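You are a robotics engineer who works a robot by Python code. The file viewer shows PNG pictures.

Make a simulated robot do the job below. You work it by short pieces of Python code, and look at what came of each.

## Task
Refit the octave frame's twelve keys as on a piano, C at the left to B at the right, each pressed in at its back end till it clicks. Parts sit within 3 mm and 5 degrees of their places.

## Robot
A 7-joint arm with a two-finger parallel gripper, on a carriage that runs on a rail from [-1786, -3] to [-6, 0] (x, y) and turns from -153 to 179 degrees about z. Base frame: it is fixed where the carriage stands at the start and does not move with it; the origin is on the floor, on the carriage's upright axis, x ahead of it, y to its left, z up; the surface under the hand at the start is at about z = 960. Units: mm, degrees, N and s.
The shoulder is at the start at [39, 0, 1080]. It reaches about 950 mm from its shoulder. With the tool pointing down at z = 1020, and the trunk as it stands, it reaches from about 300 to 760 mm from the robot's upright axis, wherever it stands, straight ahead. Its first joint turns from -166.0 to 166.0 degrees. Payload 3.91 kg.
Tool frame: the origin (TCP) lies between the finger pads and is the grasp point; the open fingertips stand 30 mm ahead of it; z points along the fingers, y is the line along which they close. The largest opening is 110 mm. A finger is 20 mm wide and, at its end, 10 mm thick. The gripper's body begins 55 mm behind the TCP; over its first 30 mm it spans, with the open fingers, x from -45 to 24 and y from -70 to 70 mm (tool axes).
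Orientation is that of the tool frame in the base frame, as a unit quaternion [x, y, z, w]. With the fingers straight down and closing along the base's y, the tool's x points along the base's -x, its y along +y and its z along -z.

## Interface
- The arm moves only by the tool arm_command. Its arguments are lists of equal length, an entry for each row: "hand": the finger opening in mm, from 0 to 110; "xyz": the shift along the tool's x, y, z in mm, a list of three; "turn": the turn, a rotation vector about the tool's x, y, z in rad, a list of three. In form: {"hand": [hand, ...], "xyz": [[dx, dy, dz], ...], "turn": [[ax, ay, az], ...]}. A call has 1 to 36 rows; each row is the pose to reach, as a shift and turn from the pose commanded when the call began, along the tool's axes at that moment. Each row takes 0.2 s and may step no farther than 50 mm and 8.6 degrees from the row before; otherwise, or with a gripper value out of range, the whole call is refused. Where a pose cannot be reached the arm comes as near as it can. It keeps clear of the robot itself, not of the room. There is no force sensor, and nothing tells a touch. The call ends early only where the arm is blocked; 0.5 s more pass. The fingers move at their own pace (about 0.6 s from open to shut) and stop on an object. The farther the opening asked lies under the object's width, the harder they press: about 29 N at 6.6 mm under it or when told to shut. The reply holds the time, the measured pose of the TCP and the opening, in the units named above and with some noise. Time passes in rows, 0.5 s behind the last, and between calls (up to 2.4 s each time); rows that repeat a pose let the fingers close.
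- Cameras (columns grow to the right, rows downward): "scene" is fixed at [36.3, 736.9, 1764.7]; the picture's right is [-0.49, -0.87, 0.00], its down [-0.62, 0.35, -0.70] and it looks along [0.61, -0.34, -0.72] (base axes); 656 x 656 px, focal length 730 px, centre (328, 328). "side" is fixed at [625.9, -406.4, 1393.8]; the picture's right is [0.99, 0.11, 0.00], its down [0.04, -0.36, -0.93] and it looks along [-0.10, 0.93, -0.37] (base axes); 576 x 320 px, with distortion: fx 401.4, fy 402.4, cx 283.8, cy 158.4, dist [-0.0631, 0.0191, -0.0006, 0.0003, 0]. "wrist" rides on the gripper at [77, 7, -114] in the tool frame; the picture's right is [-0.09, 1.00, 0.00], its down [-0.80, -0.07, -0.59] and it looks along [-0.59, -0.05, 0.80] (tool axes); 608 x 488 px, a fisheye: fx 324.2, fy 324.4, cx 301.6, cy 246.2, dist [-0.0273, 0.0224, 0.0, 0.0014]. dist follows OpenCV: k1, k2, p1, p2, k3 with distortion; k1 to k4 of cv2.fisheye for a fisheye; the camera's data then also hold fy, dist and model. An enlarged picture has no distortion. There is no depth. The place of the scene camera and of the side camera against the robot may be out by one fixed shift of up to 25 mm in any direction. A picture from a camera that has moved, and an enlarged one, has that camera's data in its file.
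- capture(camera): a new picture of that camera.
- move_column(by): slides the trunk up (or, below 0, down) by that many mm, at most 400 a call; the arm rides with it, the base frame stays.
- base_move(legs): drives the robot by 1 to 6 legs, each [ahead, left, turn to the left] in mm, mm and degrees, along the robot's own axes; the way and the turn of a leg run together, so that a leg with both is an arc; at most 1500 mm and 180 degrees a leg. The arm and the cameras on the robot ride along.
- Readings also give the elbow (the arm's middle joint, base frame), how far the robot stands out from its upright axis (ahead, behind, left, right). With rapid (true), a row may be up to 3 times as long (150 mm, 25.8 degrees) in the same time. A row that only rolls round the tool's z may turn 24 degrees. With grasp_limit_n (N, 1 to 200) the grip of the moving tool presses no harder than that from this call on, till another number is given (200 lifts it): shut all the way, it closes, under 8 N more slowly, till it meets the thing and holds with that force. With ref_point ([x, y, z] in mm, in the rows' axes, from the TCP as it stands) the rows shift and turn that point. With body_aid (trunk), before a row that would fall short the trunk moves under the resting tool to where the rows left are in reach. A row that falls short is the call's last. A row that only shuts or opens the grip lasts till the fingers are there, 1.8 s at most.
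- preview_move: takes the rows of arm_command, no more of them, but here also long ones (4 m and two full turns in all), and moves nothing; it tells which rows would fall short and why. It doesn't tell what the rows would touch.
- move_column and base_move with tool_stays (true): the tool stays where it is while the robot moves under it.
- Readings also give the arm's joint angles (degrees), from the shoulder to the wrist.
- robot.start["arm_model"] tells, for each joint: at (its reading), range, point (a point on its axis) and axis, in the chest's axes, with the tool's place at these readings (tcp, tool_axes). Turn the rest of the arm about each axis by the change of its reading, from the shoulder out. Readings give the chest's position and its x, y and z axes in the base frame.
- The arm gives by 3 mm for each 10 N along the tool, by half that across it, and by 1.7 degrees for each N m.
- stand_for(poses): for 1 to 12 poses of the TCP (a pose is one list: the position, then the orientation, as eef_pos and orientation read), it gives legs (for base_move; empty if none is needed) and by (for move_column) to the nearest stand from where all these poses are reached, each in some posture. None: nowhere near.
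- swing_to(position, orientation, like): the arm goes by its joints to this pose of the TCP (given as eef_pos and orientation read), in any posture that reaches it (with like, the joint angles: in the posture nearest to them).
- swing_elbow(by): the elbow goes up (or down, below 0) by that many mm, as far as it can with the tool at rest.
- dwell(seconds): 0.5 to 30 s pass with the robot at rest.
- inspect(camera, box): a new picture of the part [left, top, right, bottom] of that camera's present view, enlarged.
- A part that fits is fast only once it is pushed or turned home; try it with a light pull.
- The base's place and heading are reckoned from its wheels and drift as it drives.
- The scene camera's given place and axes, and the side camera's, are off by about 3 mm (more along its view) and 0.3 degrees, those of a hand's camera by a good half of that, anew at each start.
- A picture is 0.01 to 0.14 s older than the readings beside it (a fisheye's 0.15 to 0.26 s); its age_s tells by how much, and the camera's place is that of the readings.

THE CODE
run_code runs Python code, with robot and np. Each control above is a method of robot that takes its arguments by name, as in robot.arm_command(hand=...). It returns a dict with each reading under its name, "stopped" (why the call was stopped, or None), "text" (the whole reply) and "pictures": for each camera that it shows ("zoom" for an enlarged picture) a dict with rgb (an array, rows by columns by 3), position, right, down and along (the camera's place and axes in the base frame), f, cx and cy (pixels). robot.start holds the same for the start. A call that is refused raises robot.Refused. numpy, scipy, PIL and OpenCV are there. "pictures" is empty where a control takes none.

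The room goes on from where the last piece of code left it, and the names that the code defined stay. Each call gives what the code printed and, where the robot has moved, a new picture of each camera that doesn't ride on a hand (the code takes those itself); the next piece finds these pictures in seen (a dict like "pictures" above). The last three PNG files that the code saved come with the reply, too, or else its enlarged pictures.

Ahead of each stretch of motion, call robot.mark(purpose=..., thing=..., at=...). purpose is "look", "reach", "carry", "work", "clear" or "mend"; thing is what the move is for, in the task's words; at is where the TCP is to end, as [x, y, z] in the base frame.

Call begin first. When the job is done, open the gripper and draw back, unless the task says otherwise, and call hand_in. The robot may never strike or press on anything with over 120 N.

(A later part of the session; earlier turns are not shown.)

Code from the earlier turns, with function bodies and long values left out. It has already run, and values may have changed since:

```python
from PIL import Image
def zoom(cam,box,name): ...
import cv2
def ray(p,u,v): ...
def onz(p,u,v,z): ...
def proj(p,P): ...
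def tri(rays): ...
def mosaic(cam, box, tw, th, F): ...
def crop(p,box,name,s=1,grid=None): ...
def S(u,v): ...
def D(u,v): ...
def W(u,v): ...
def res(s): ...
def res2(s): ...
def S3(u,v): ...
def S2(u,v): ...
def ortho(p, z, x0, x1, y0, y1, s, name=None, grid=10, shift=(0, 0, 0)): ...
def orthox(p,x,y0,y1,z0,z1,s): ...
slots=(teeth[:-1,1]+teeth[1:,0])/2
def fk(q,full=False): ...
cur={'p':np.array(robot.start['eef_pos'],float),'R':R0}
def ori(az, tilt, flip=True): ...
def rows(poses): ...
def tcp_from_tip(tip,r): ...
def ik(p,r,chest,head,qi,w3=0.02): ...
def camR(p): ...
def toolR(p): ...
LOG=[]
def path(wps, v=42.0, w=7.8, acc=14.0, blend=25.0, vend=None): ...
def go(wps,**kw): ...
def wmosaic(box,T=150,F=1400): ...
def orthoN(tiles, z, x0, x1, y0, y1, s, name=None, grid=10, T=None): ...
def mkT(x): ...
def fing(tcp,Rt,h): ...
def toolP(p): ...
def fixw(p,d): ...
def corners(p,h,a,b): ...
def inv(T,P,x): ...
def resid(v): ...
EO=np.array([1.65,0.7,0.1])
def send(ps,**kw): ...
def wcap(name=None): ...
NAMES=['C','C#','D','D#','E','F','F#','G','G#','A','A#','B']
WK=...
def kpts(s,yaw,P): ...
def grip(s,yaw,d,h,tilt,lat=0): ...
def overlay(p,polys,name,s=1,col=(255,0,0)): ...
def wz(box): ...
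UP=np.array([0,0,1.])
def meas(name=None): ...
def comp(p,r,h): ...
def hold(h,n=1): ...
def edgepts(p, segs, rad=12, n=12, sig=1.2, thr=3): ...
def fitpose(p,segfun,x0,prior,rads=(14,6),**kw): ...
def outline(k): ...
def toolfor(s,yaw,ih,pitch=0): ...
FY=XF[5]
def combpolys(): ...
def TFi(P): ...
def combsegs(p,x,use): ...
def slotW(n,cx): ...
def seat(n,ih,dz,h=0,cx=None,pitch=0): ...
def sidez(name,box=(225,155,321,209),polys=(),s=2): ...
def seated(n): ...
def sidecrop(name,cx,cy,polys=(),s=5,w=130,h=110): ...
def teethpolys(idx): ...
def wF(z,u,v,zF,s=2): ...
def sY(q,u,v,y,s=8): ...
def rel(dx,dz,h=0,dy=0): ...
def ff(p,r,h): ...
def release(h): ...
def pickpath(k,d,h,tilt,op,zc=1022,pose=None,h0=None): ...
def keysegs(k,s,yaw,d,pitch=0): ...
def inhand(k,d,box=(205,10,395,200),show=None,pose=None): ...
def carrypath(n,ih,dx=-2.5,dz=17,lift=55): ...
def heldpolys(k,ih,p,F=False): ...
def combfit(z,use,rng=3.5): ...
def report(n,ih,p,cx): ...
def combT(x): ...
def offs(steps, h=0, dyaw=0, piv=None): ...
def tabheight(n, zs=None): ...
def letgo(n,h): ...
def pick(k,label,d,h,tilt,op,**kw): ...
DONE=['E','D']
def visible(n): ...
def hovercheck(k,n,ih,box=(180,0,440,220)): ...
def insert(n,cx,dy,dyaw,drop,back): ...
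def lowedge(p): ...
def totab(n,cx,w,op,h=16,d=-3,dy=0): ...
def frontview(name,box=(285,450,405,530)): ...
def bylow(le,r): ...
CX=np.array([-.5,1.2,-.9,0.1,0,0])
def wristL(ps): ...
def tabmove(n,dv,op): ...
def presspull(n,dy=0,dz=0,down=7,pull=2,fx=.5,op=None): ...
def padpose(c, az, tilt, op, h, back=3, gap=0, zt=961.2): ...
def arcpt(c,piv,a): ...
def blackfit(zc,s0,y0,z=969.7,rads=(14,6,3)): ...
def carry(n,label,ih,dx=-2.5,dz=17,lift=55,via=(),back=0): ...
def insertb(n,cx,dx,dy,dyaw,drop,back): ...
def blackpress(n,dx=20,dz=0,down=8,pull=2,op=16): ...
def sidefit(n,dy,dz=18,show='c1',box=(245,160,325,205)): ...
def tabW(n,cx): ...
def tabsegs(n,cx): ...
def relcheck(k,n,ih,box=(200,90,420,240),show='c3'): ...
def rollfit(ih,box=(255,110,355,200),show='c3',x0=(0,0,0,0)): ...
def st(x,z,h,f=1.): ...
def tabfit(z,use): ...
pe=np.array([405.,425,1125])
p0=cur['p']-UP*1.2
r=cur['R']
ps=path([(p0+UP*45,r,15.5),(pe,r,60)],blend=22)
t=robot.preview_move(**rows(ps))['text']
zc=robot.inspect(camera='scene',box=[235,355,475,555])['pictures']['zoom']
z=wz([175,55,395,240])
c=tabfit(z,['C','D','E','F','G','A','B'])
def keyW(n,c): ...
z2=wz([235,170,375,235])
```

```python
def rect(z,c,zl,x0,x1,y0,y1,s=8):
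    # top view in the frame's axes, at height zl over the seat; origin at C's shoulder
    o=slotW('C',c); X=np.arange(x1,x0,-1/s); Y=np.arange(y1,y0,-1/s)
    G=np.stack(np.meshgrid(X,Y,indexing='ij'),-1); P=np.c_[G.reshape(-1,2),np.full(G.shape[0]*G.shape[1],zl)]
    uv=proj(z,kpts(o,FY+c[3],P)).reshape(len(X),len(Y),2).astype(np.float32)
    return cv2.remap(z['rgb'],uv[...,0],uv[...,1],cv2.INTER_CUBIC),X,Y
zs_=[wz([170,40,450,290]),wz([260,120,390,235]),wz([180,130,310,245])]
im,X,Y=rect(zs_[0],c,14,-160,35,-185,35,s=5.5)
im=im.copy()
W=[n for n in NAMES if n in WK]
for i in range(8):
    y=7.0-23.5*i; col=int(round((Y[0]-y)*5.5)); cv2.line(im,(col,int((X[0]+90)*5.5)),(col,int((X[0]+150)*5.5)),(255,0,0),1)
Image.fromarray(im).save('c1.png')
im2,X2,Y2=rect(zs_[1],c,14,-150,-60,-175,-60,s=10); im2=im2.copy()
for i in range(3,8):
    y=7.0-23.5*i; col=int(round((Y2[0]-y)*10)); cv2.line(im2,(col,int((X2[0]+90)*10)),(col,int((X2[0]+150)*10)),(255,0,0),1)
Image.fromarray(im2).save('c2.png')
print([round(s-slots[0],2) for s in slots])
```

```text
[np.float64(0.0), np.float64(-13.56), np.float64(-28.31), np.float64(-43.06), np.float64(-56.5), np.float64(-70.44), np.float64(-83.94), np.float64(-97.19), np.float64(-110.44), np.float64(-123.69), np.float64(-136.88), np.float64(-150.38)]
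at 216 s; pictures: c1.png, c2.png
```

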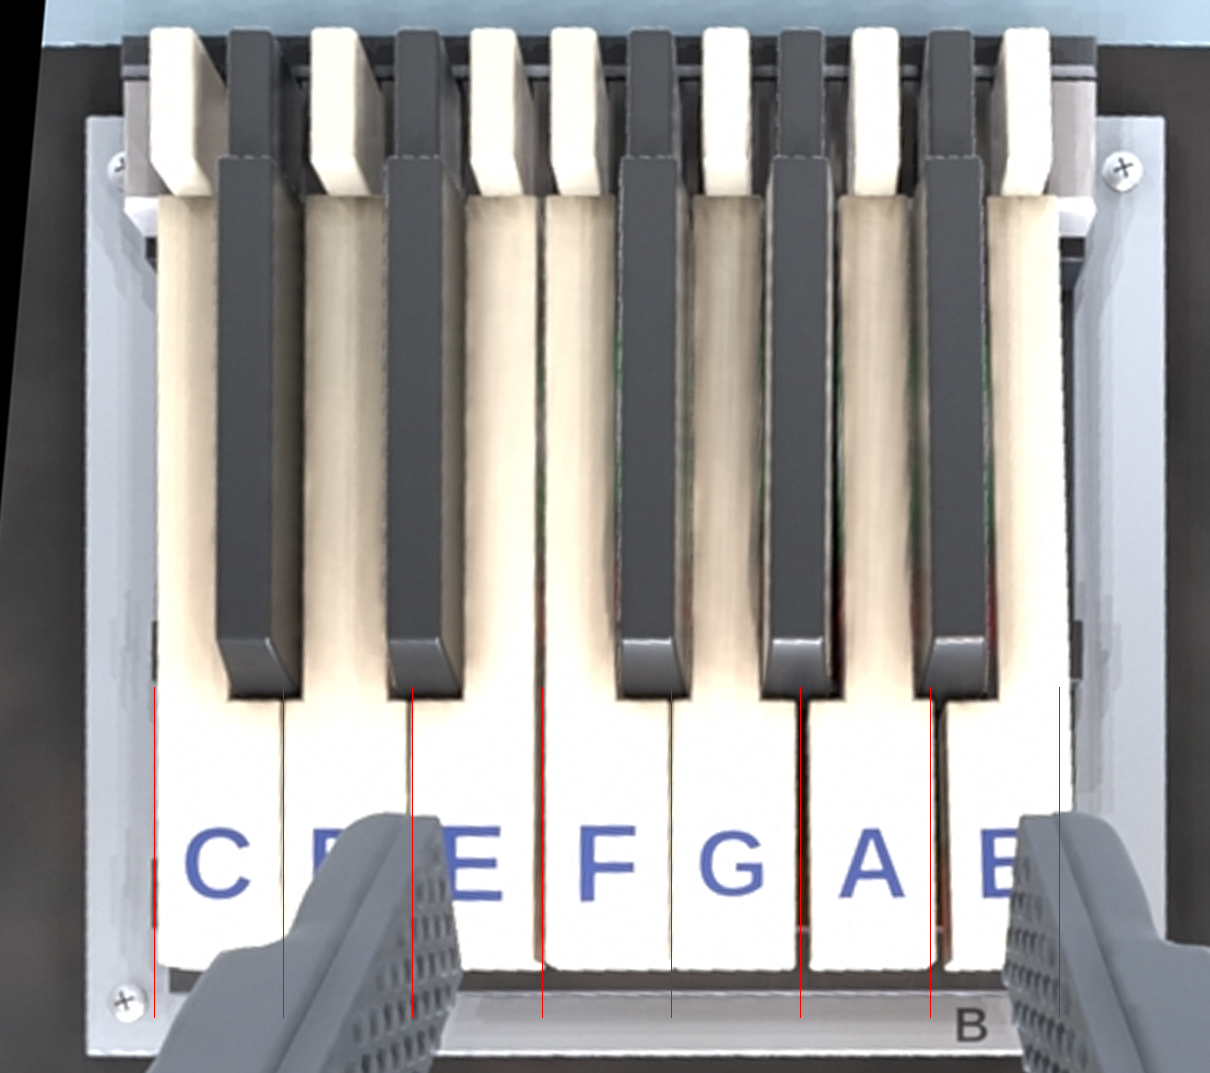

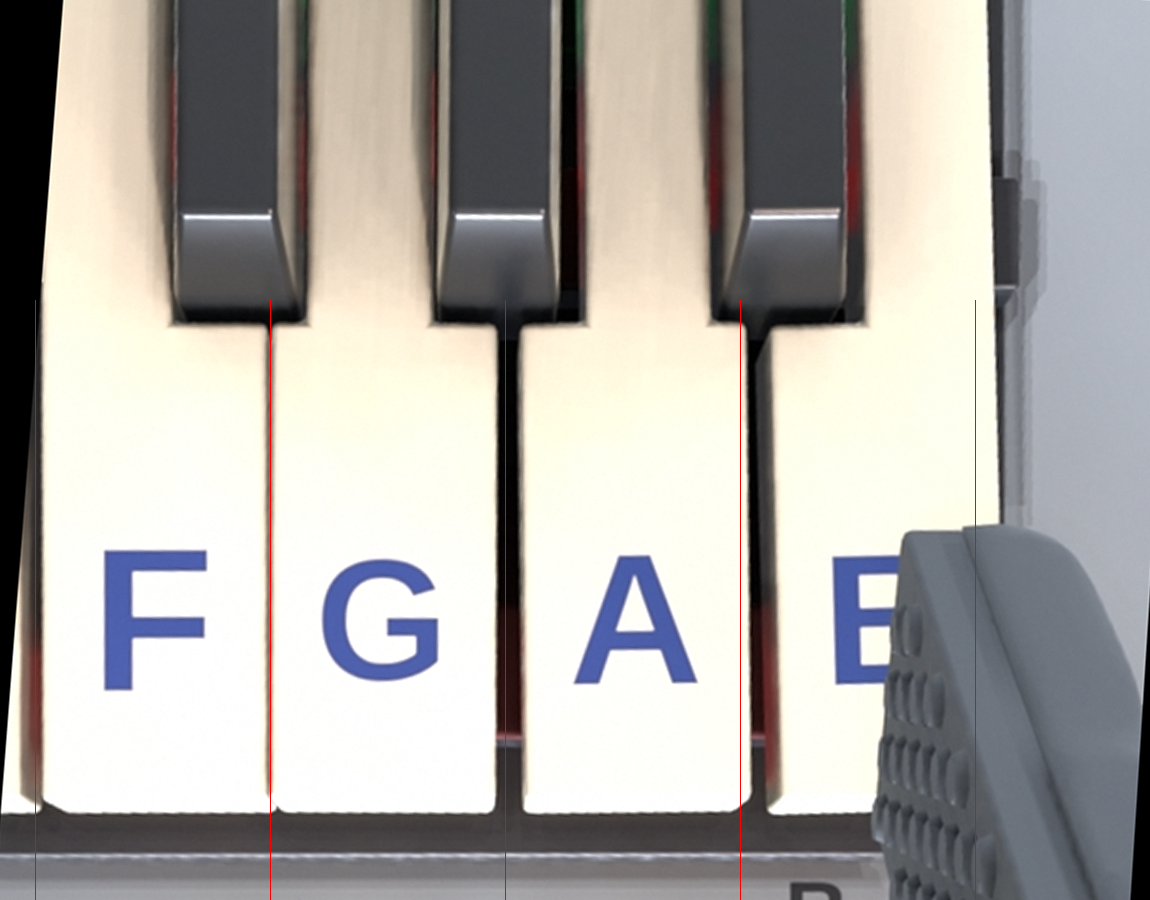

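```python
for j,(p_,o) in enumerate(LOG[:48]):
    print(j,np.round(p_,1), o['time_s'], o['width'], np.round(np.array(o['eef_pos'])+EO-p_,1))
print(slotW('B',c),slotW('B',CX),slotW('E',CX))
```

```text
0 [ 465.  430. 1140.] 12.1 40.1 [ 1.2  0.4 -0.5]
1 [ 553.4  656.8 1019.1] 14.7 28.4 [-1.9  0.8  0.4]
2 [556.3 657.9 994.4] 16.2 11.8 [-2.  -0.5 -2. ]
3 [ 529.3  469.4 1033.9] 18.7 11.8 [-1.1  0.4  0.4]
4 [ 531.5  470.5 1015.9] 20.9 11.8 [-2.3 -0.9 10.6]
5 [ 531.5  470.5 1029.9] 22.0 11.8 [-0.  -1.  -1.4]
6 [ 528.   470.5 1020.9] 23.4 11.8 [-1.  -0.5  0.2]
7 [ 529.2  470.5 1013.4] 24.5 11.8 [-0.8 -0.8  6.4]
8 [ 529.2  470.5 1022.4] 25.2 11.8 [-0.7 -0.8 -2.5]
9 [ 529.2  470.5 1020.9] 26.0 19.9 [-1.3 -1.2 -1.1]
10 [705.5 479.6 993.3] 29.2 14.7 [-0.2  0.7 -1.2]
11 [ 486.3  498.  1029. ] 32.1 14.7 [ 0.4 -1.2 -0. ]
12 [ 489.1  499.4 1013.7] 33.9 14.7 [-2.  -0.3  1.1]
13 [ 529.1  499.4 1016.2] 35.6 19.3 [ 0.1 -0.6  0.5]
14 [ 529.6  498.8 1018.2] 37.5 14.5 [-2.7  0.1 -2.9]
15 [ 529.6  498.8 1016.2] 38.3 19.5 [-2.3 -0.1  1.2]
16 [693.4 274.5 994.9] 41.9 11.7 [-1.1 -1.  -1.3]
17 [ 481.   526.6 1032.6] 45.2 11.7 [-0.6 -1.7 -0.7]
18 [ 484.3  527.1 1016.9] 47.0 11.7 [-1.8 -1.3  0.6]
19 [ 556.9  527.1 1026.5] 49.1 14.6 [-1.7 -0.2 -0.5]
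20 [ 557.4  527.5 1029.5] 50.8 7.0 [-1.9 -0.3 -3.3]
21 [ 557.4  527.5 1027.5] 51.5 14.8 [-0.7 -0.1 -0.1]
22 [ 557.4  471.  1030.5] 54.1 6.7 [-0.3 -2.  -2.4]
23 [ 557.4  471.  1028.5] 54.8 14.7 [-0.9  1.1  0.2]
24 [ 419.5  451.7 1016.9] 57.5 0.0 [-0.1 -0.2  0.7]
25 [ 419.5  455.3 1016.9] 58.2 0.0 [ 0.9 -3.5  0.1]
26 [ 556.8  470.9 1026.4] 60.3 15.6 [-0.1  0.8  1. ]
27 [ 556.8  469.7 1030.4] 61.5 6.9 [ 0.1  1.  -2.8]
28 [ 556.8  469.7 1028.4] 62.3 15.0 [0.2 0.1 0.1]
29 [709.1 178.3 999.2] 66.2 11.9 [-0.4  0.  -0.2]
30 [ 489.6  456.3 1037.9] 69.7 11.9 [-1.1 -0.2 -0.6]
31 [ 493.4  455.4 1027.4] 71.6 11.9 [-2.   1.5  0. ]
32 [ 578.5  453.1 1042.9] 73.7 0.0 [ 0.3  0.6 -0.4]
33 [ 578.5  453.1 1029.4] 74.7 0.0 [-1.   1.2  7.8]
34 [ 578.5  453.1 1057.4] 75.7 0.0 [1.4 1.4 0.3]
35 [ 575.   453.9 1028.4] 79.1 38.0 [-0.3  1.4 -0. ]
36 [ 574.   452.4 1031.9] 81.1 22.9 [-1.6  0.8  0.6]
37 [ 576.2  452.4 1018.4] 83.0 22.8 [-3.2  0.   9.1]
38 [ 575.4  452.4 1031.4] 84.2 22.8 [-0.7  1.7 -0. ]
39 [ 575.4  452.4 1028.4] 86.4 22.8 [-0.7  0.7 -0.8]
40 [ 575.4  452.4 1029.7] 86.8 22.8 [-0.7  0.7 -2.1]
41 [ 575.4  452.4 1027.2] 87.6 33.8 [-0.7  0.8  0.7]
42 [ 687.9  577.  1006.2] 91.9 25.6 [0.2 1.1 0.6]
43 [687.9 577.  988.2] 93.5 11.7 [ 0.2 -0.8  0.4]
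44 [ 476.7  376.1 1026.9] 96.9 11.6 [ 0.8 -1.1  0.5]
45 [ 480.1  376.5 1011.3] 98.8 11.6 [-1.4 -1.2 -1.3]
46 [ 554.6  376.2 1021.8] 100.9 15.9 [ 0.6  0.  -1.1]
47 [ 554.6  375.8 1022.8] 102.8 6.7 [ 0.7  0.8 -1.8]
[561.88 377.19 982.51] [562.1  376.47 981.68] [561.74 470.35 981.66]
at 216 s; pictures: none, as the robot has not moved
```

```python
r=cur['R']; sB=slotW('B',c)
le=np.array([sB[0]-124,351.5,sB[2]+4.5]); pt=bylow(le,r)
ps=path([(pt+UP*45,r,0),(pt,r,0)],blend=22,vend=4.5)
print([np.round(p_+r_.apply([-10,0,30])).tolist()+[round(h_,1)] for p_,r_,h_ in ps])
t=robot.preview_move(**rows(ps))['text']; assert 'every row' in t,t
robot.mark(purpose='mend',thing='B key',at=list(pt))
o=send(ps); robot.dwell(seconds=.5); w=meas(); print(lowedge(w))
z=wz([235,130,365,230]); overlay(z,[l for n in ['A','B','G'] for l in keyW(n,c)],'c1',2)
sidez('c2',polys=seated('B'),box=(215,160,295,215))
```

```text
[[416.0, 420.0, 1090.0, 55.9], [420.0, 406.0, 1079.0, 44.8], [427.0, 384.0, 1060.0, 26.8], [434.0, 364.0, 1042.0, 10.0], [437.0, 354.0, 1025.0, 0.0], [438.0, 352.0, 1009.0, 0.0], [438.0, 352.0, 997.0, 0.0], [438.0, 352.0, 990.0, 0.0], [438.0, 352.0, 987.0, 0.0]]
rows 9 t 218.2 cmd [ 428.83  351.58 1017.31] meas-cmd [ 0.72  0.42 -1.01] w 0.0 q [ -4  19   6 119 -61  32 -81]
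  pos err [ 0.26 -0.4  -0.59] rot err [-0.05 -0.04 -0.  ]
[438.17 351.08 986.42]
at 219 s; pictures: scene, side, c1.png, c2.png
```

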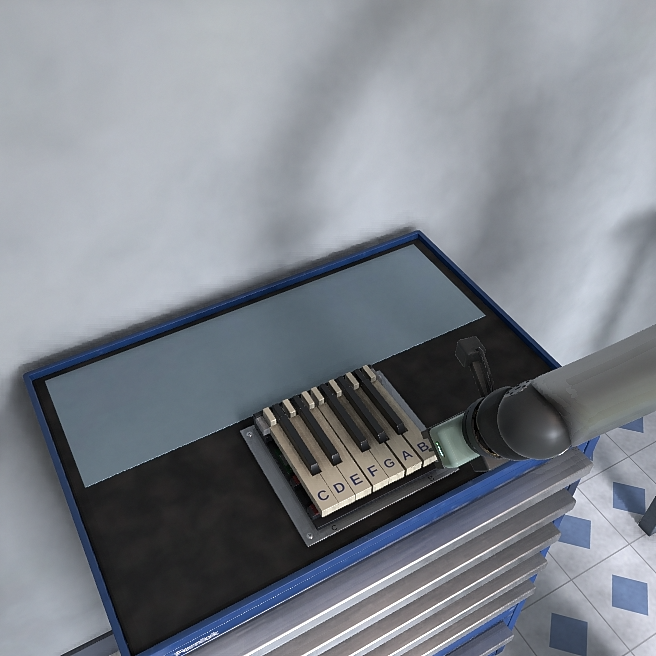

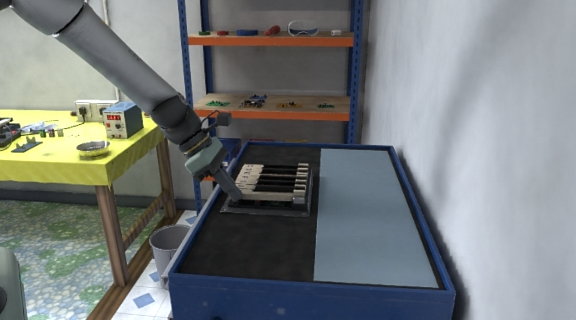

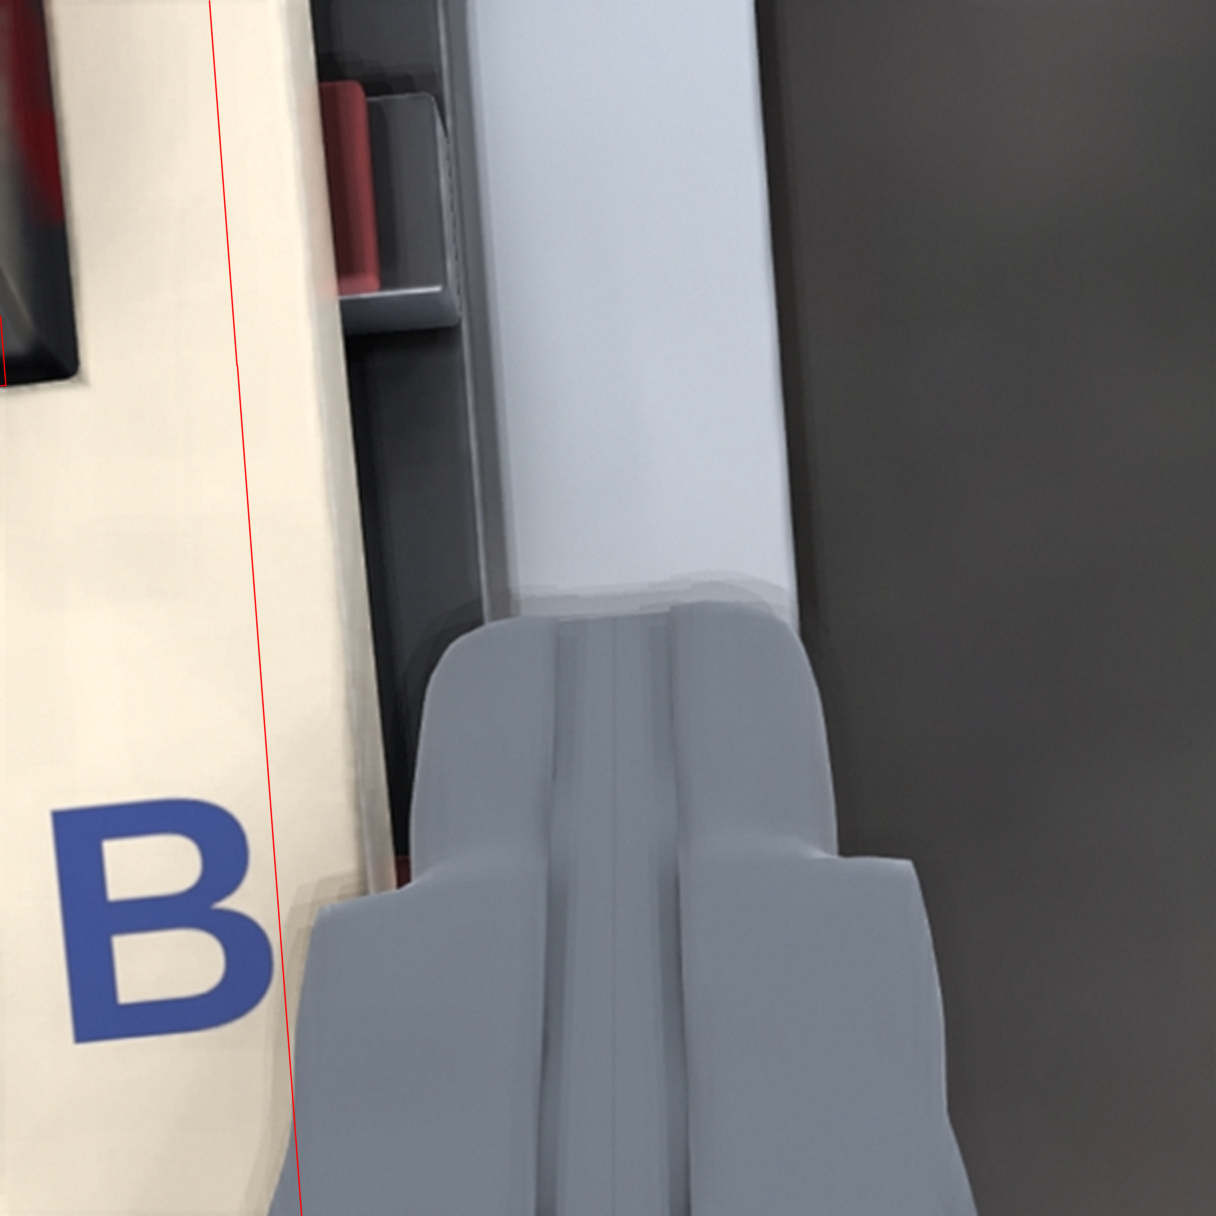

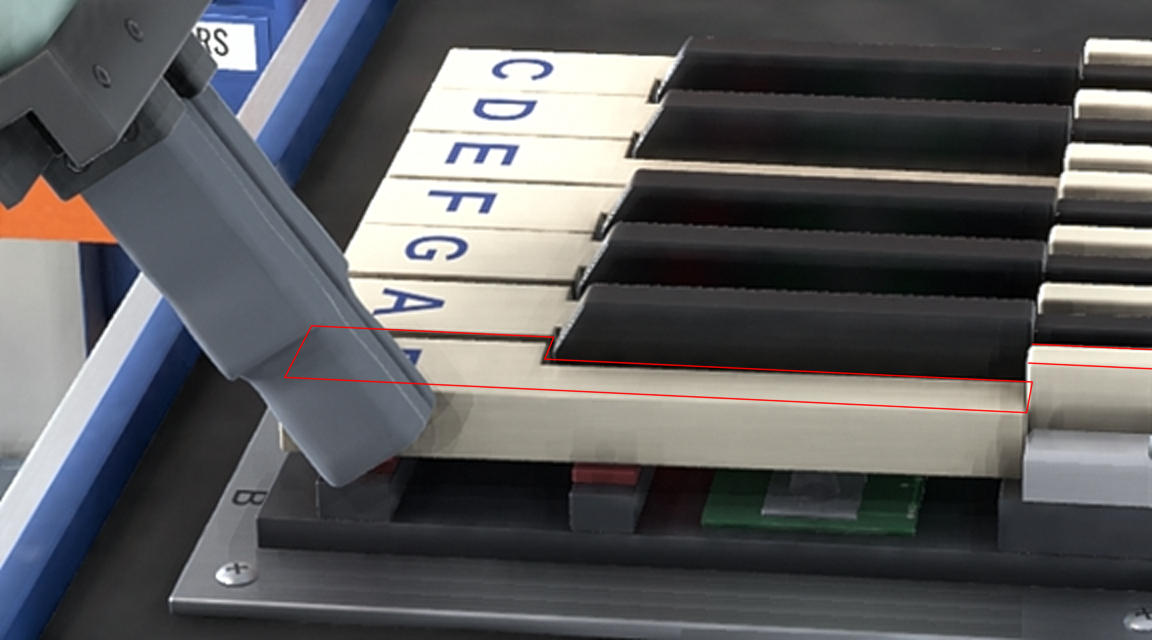

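```python
robot.mark(purpose='mend',thing='B key',at=list(cur['p']+[0,8.3,0]))
o=send(offs([(0,3.5,.3),(0,5.8,.5),(0,7.3,.5),(0,8.3,.5)],0)); robot.dwell(seconds=.5); w=meas(); print(lowedge(w))
z=wz([120,0,400,230]); c=tabfit(z,['F','G','A','B'])
im,X,Y=rect(z,c,14,-150,35,-185,-40,s=6.5); im=im.copy()
for i in range(8):
    y=7.0-23.5*i; col=int(round((Y[0]-y)*6.5)); cv2.line(im,(col,int((X[0]+90)*6.5)),(col,int((X[0]+150)*6.5)),(255,0,0),1)
Image.fromarray(im).save('c1.png')
sidez('c2',polys=seated('B')+seated('A'),box=(222,160,326,215))
```

```text
rows 4 t 219.7 cmd [ 428.83  359.88 1017.81] meas-cmd [-1.68  0.42 -0.71] w 0.0 q [ -4  20   6 118 -60  33 -81]
  pos err [-1.65 -0.89 -1.  ] rot err [-0.08 -0.03 -0.11]
[436.24 358.84 986.51]
[-1.23 -0.3  -0.77 -0.13] 96 0.23959430447629781
at 220 s; pictures: scene, side, c1.png, c2.png
```

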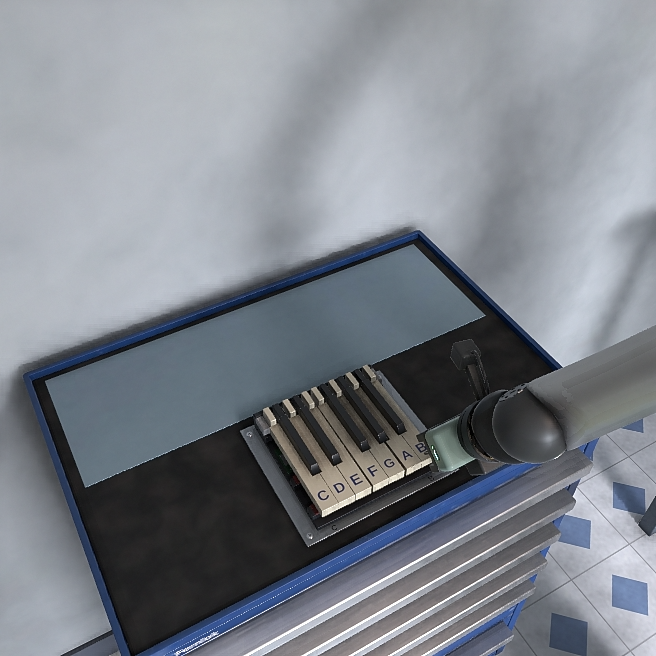

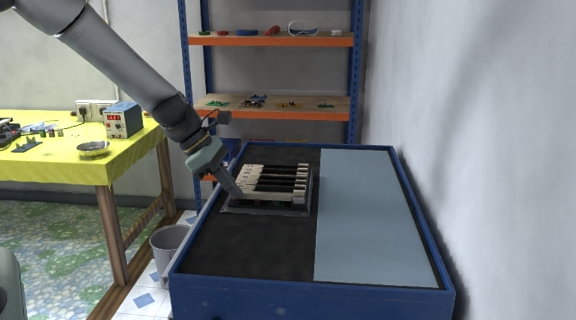

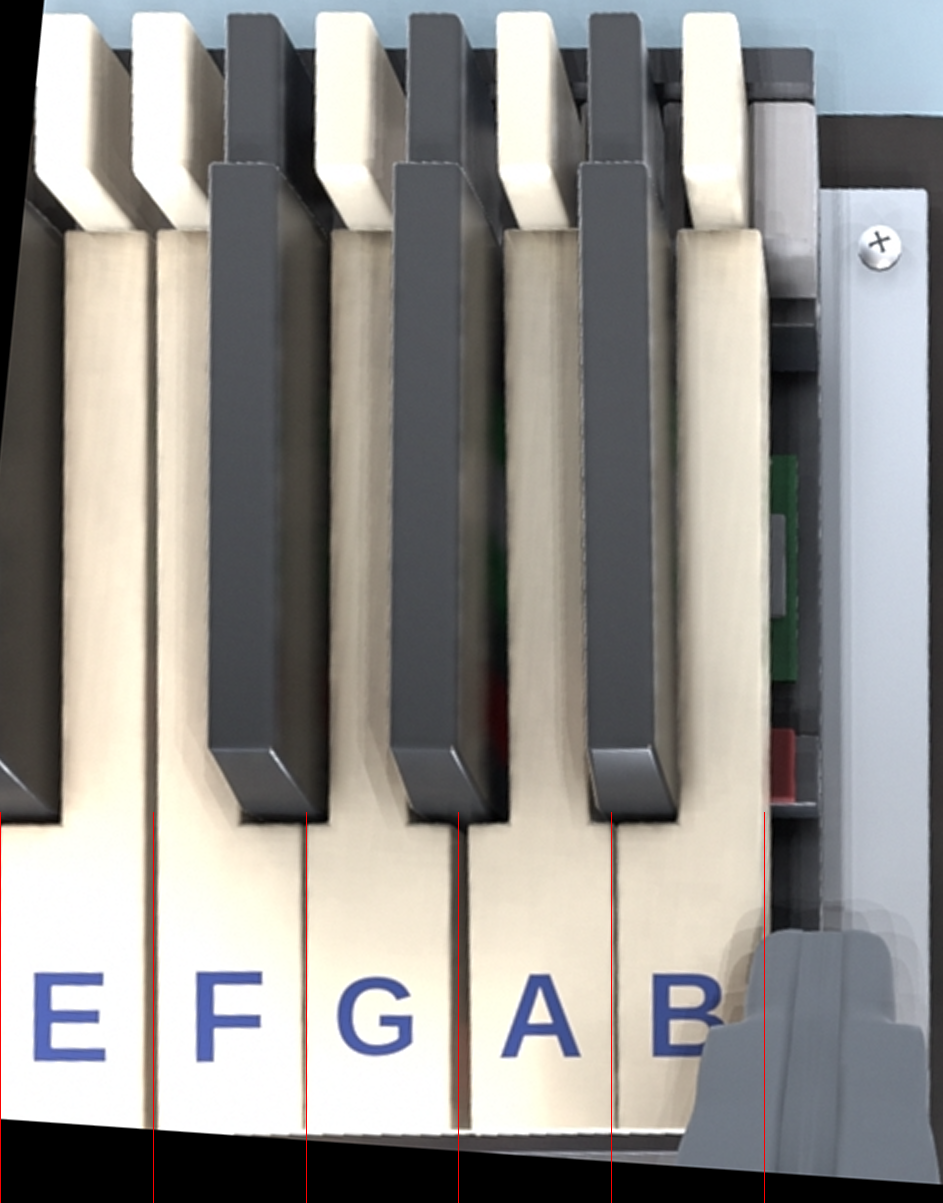

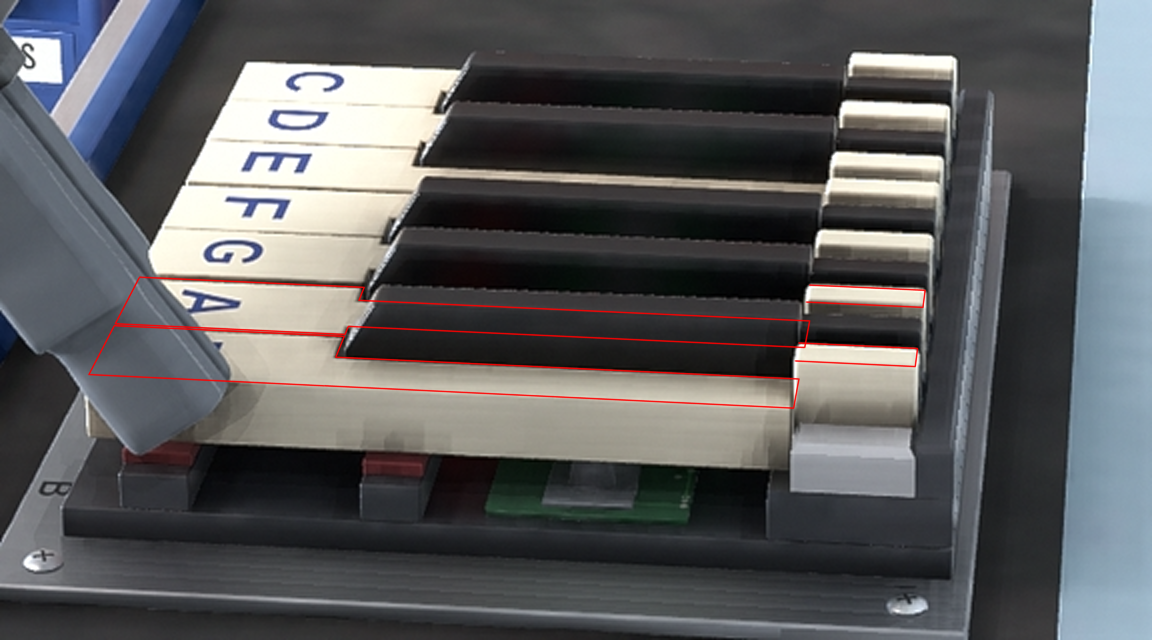

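```python
r=cur['R']; p0=cur['p'].copy(); pe=np.array([385.,335,1135])
robot.mark(purpose='clear',thing='B key',at=list(pe))
ps=[(p0+[0,-3.5,1],r,0)]
cur_p=cur['p'].copy(); cur['p']=p0+[0,-3.5,1]
ps+=path([(p0+[-3,-8,45],r,0),(pe,r,70)],blend=20); cur['p']=cur_p
t=robot.preview_move(**rows(ps))['text']; assert 'every row' in t,t
o=send(ps); robot.dwell(seconds=.5)
sidez('c1',polys=[seated(n)[1] for n in DONE],box=(272,158,326,204),s=2)
zc=robot.inspect(camera='scene',box=[235,355,475,555])['pictures']['zoom']; overlay(zc,[],'c2',2)
z=wz([90,30,390,270]); c=tabfit(z,['C','D','E','F','G','A','B'])
im,X,Y=rect(z,c,14,-160,35,-185,35,s=5.5); im=im.copy()
for i in range(8):
    y=7.0-23.5*i; col=int(round((Y[0]-y)*5.5)); cv2.line(im,(col,int((X[0]+90)*5.5)),(col,int((X[0]+150)*5.5)),(255,0,0),1)
Image.fromarray(im).save('c3.png')
```

```text
rows 8 t 222.1 cmd [ 385.  335. 1135.] meas-cmd [-1.55 -0.8  -1.  ] w 70.5 q [  -1    4   11  118  -42   44 -100]
[-1.75  0.84  0.02  0.04] 168 0.2318296619172672
at 223 s; pictures: scene, side, c1.png, c2.png, c3.png
```

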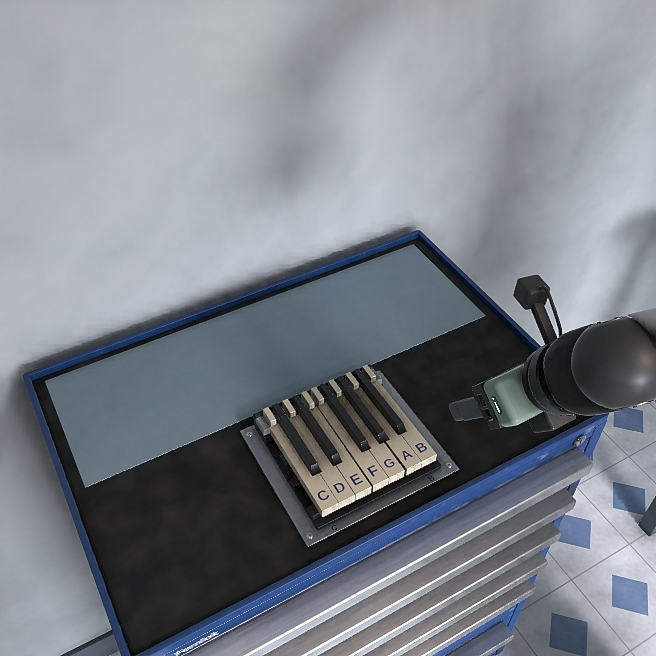

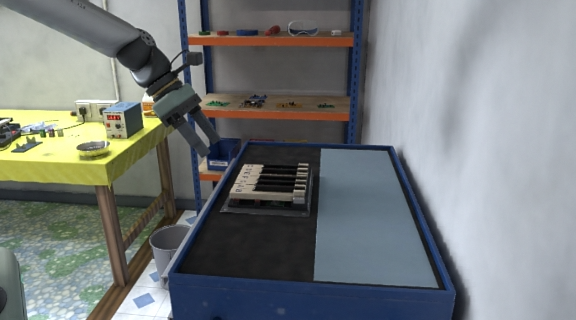

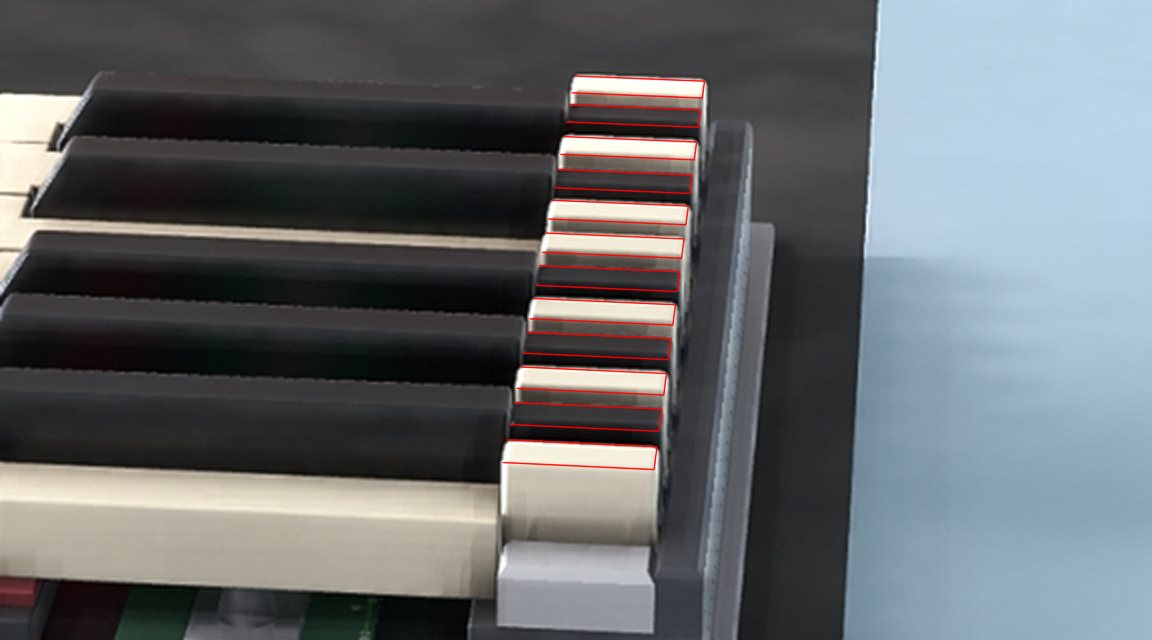

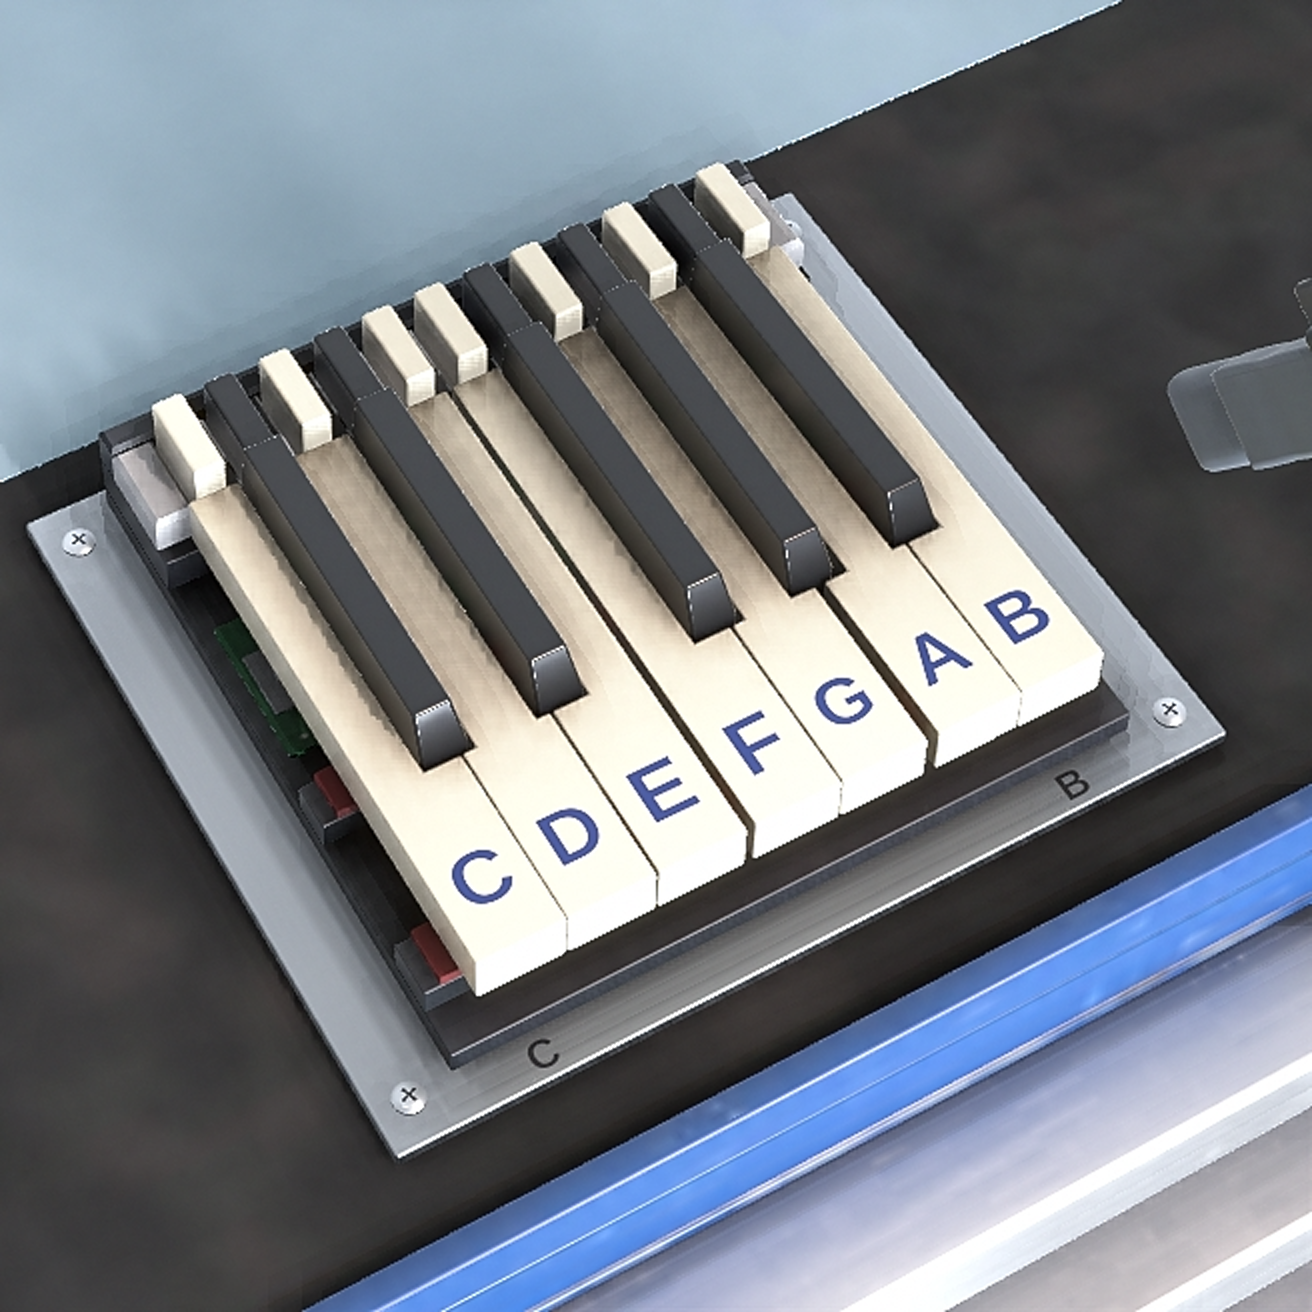

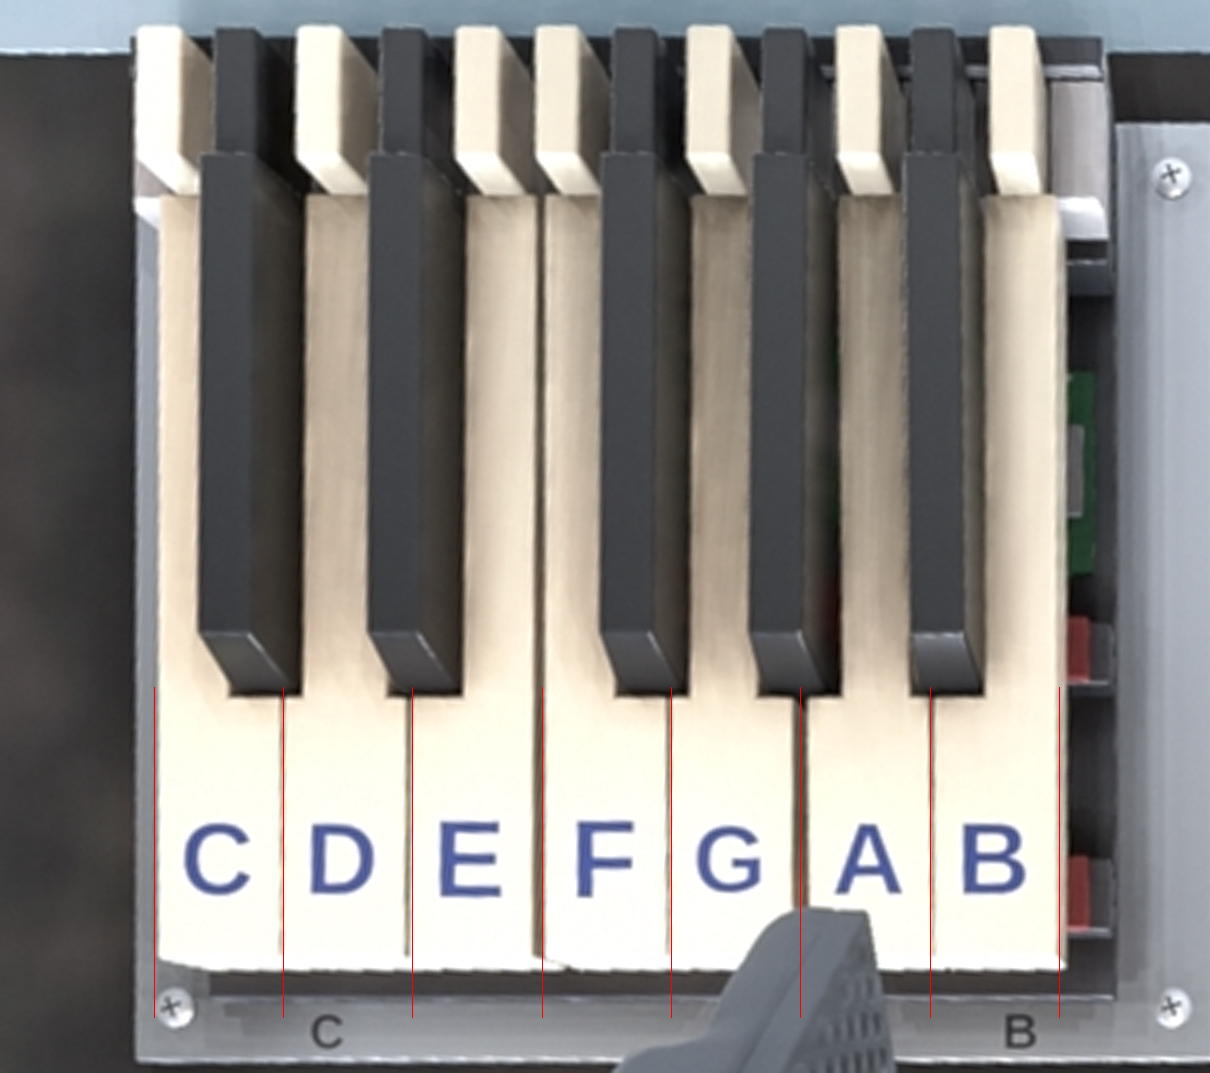

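Request:
hand_in()

```text
Handed in.
```

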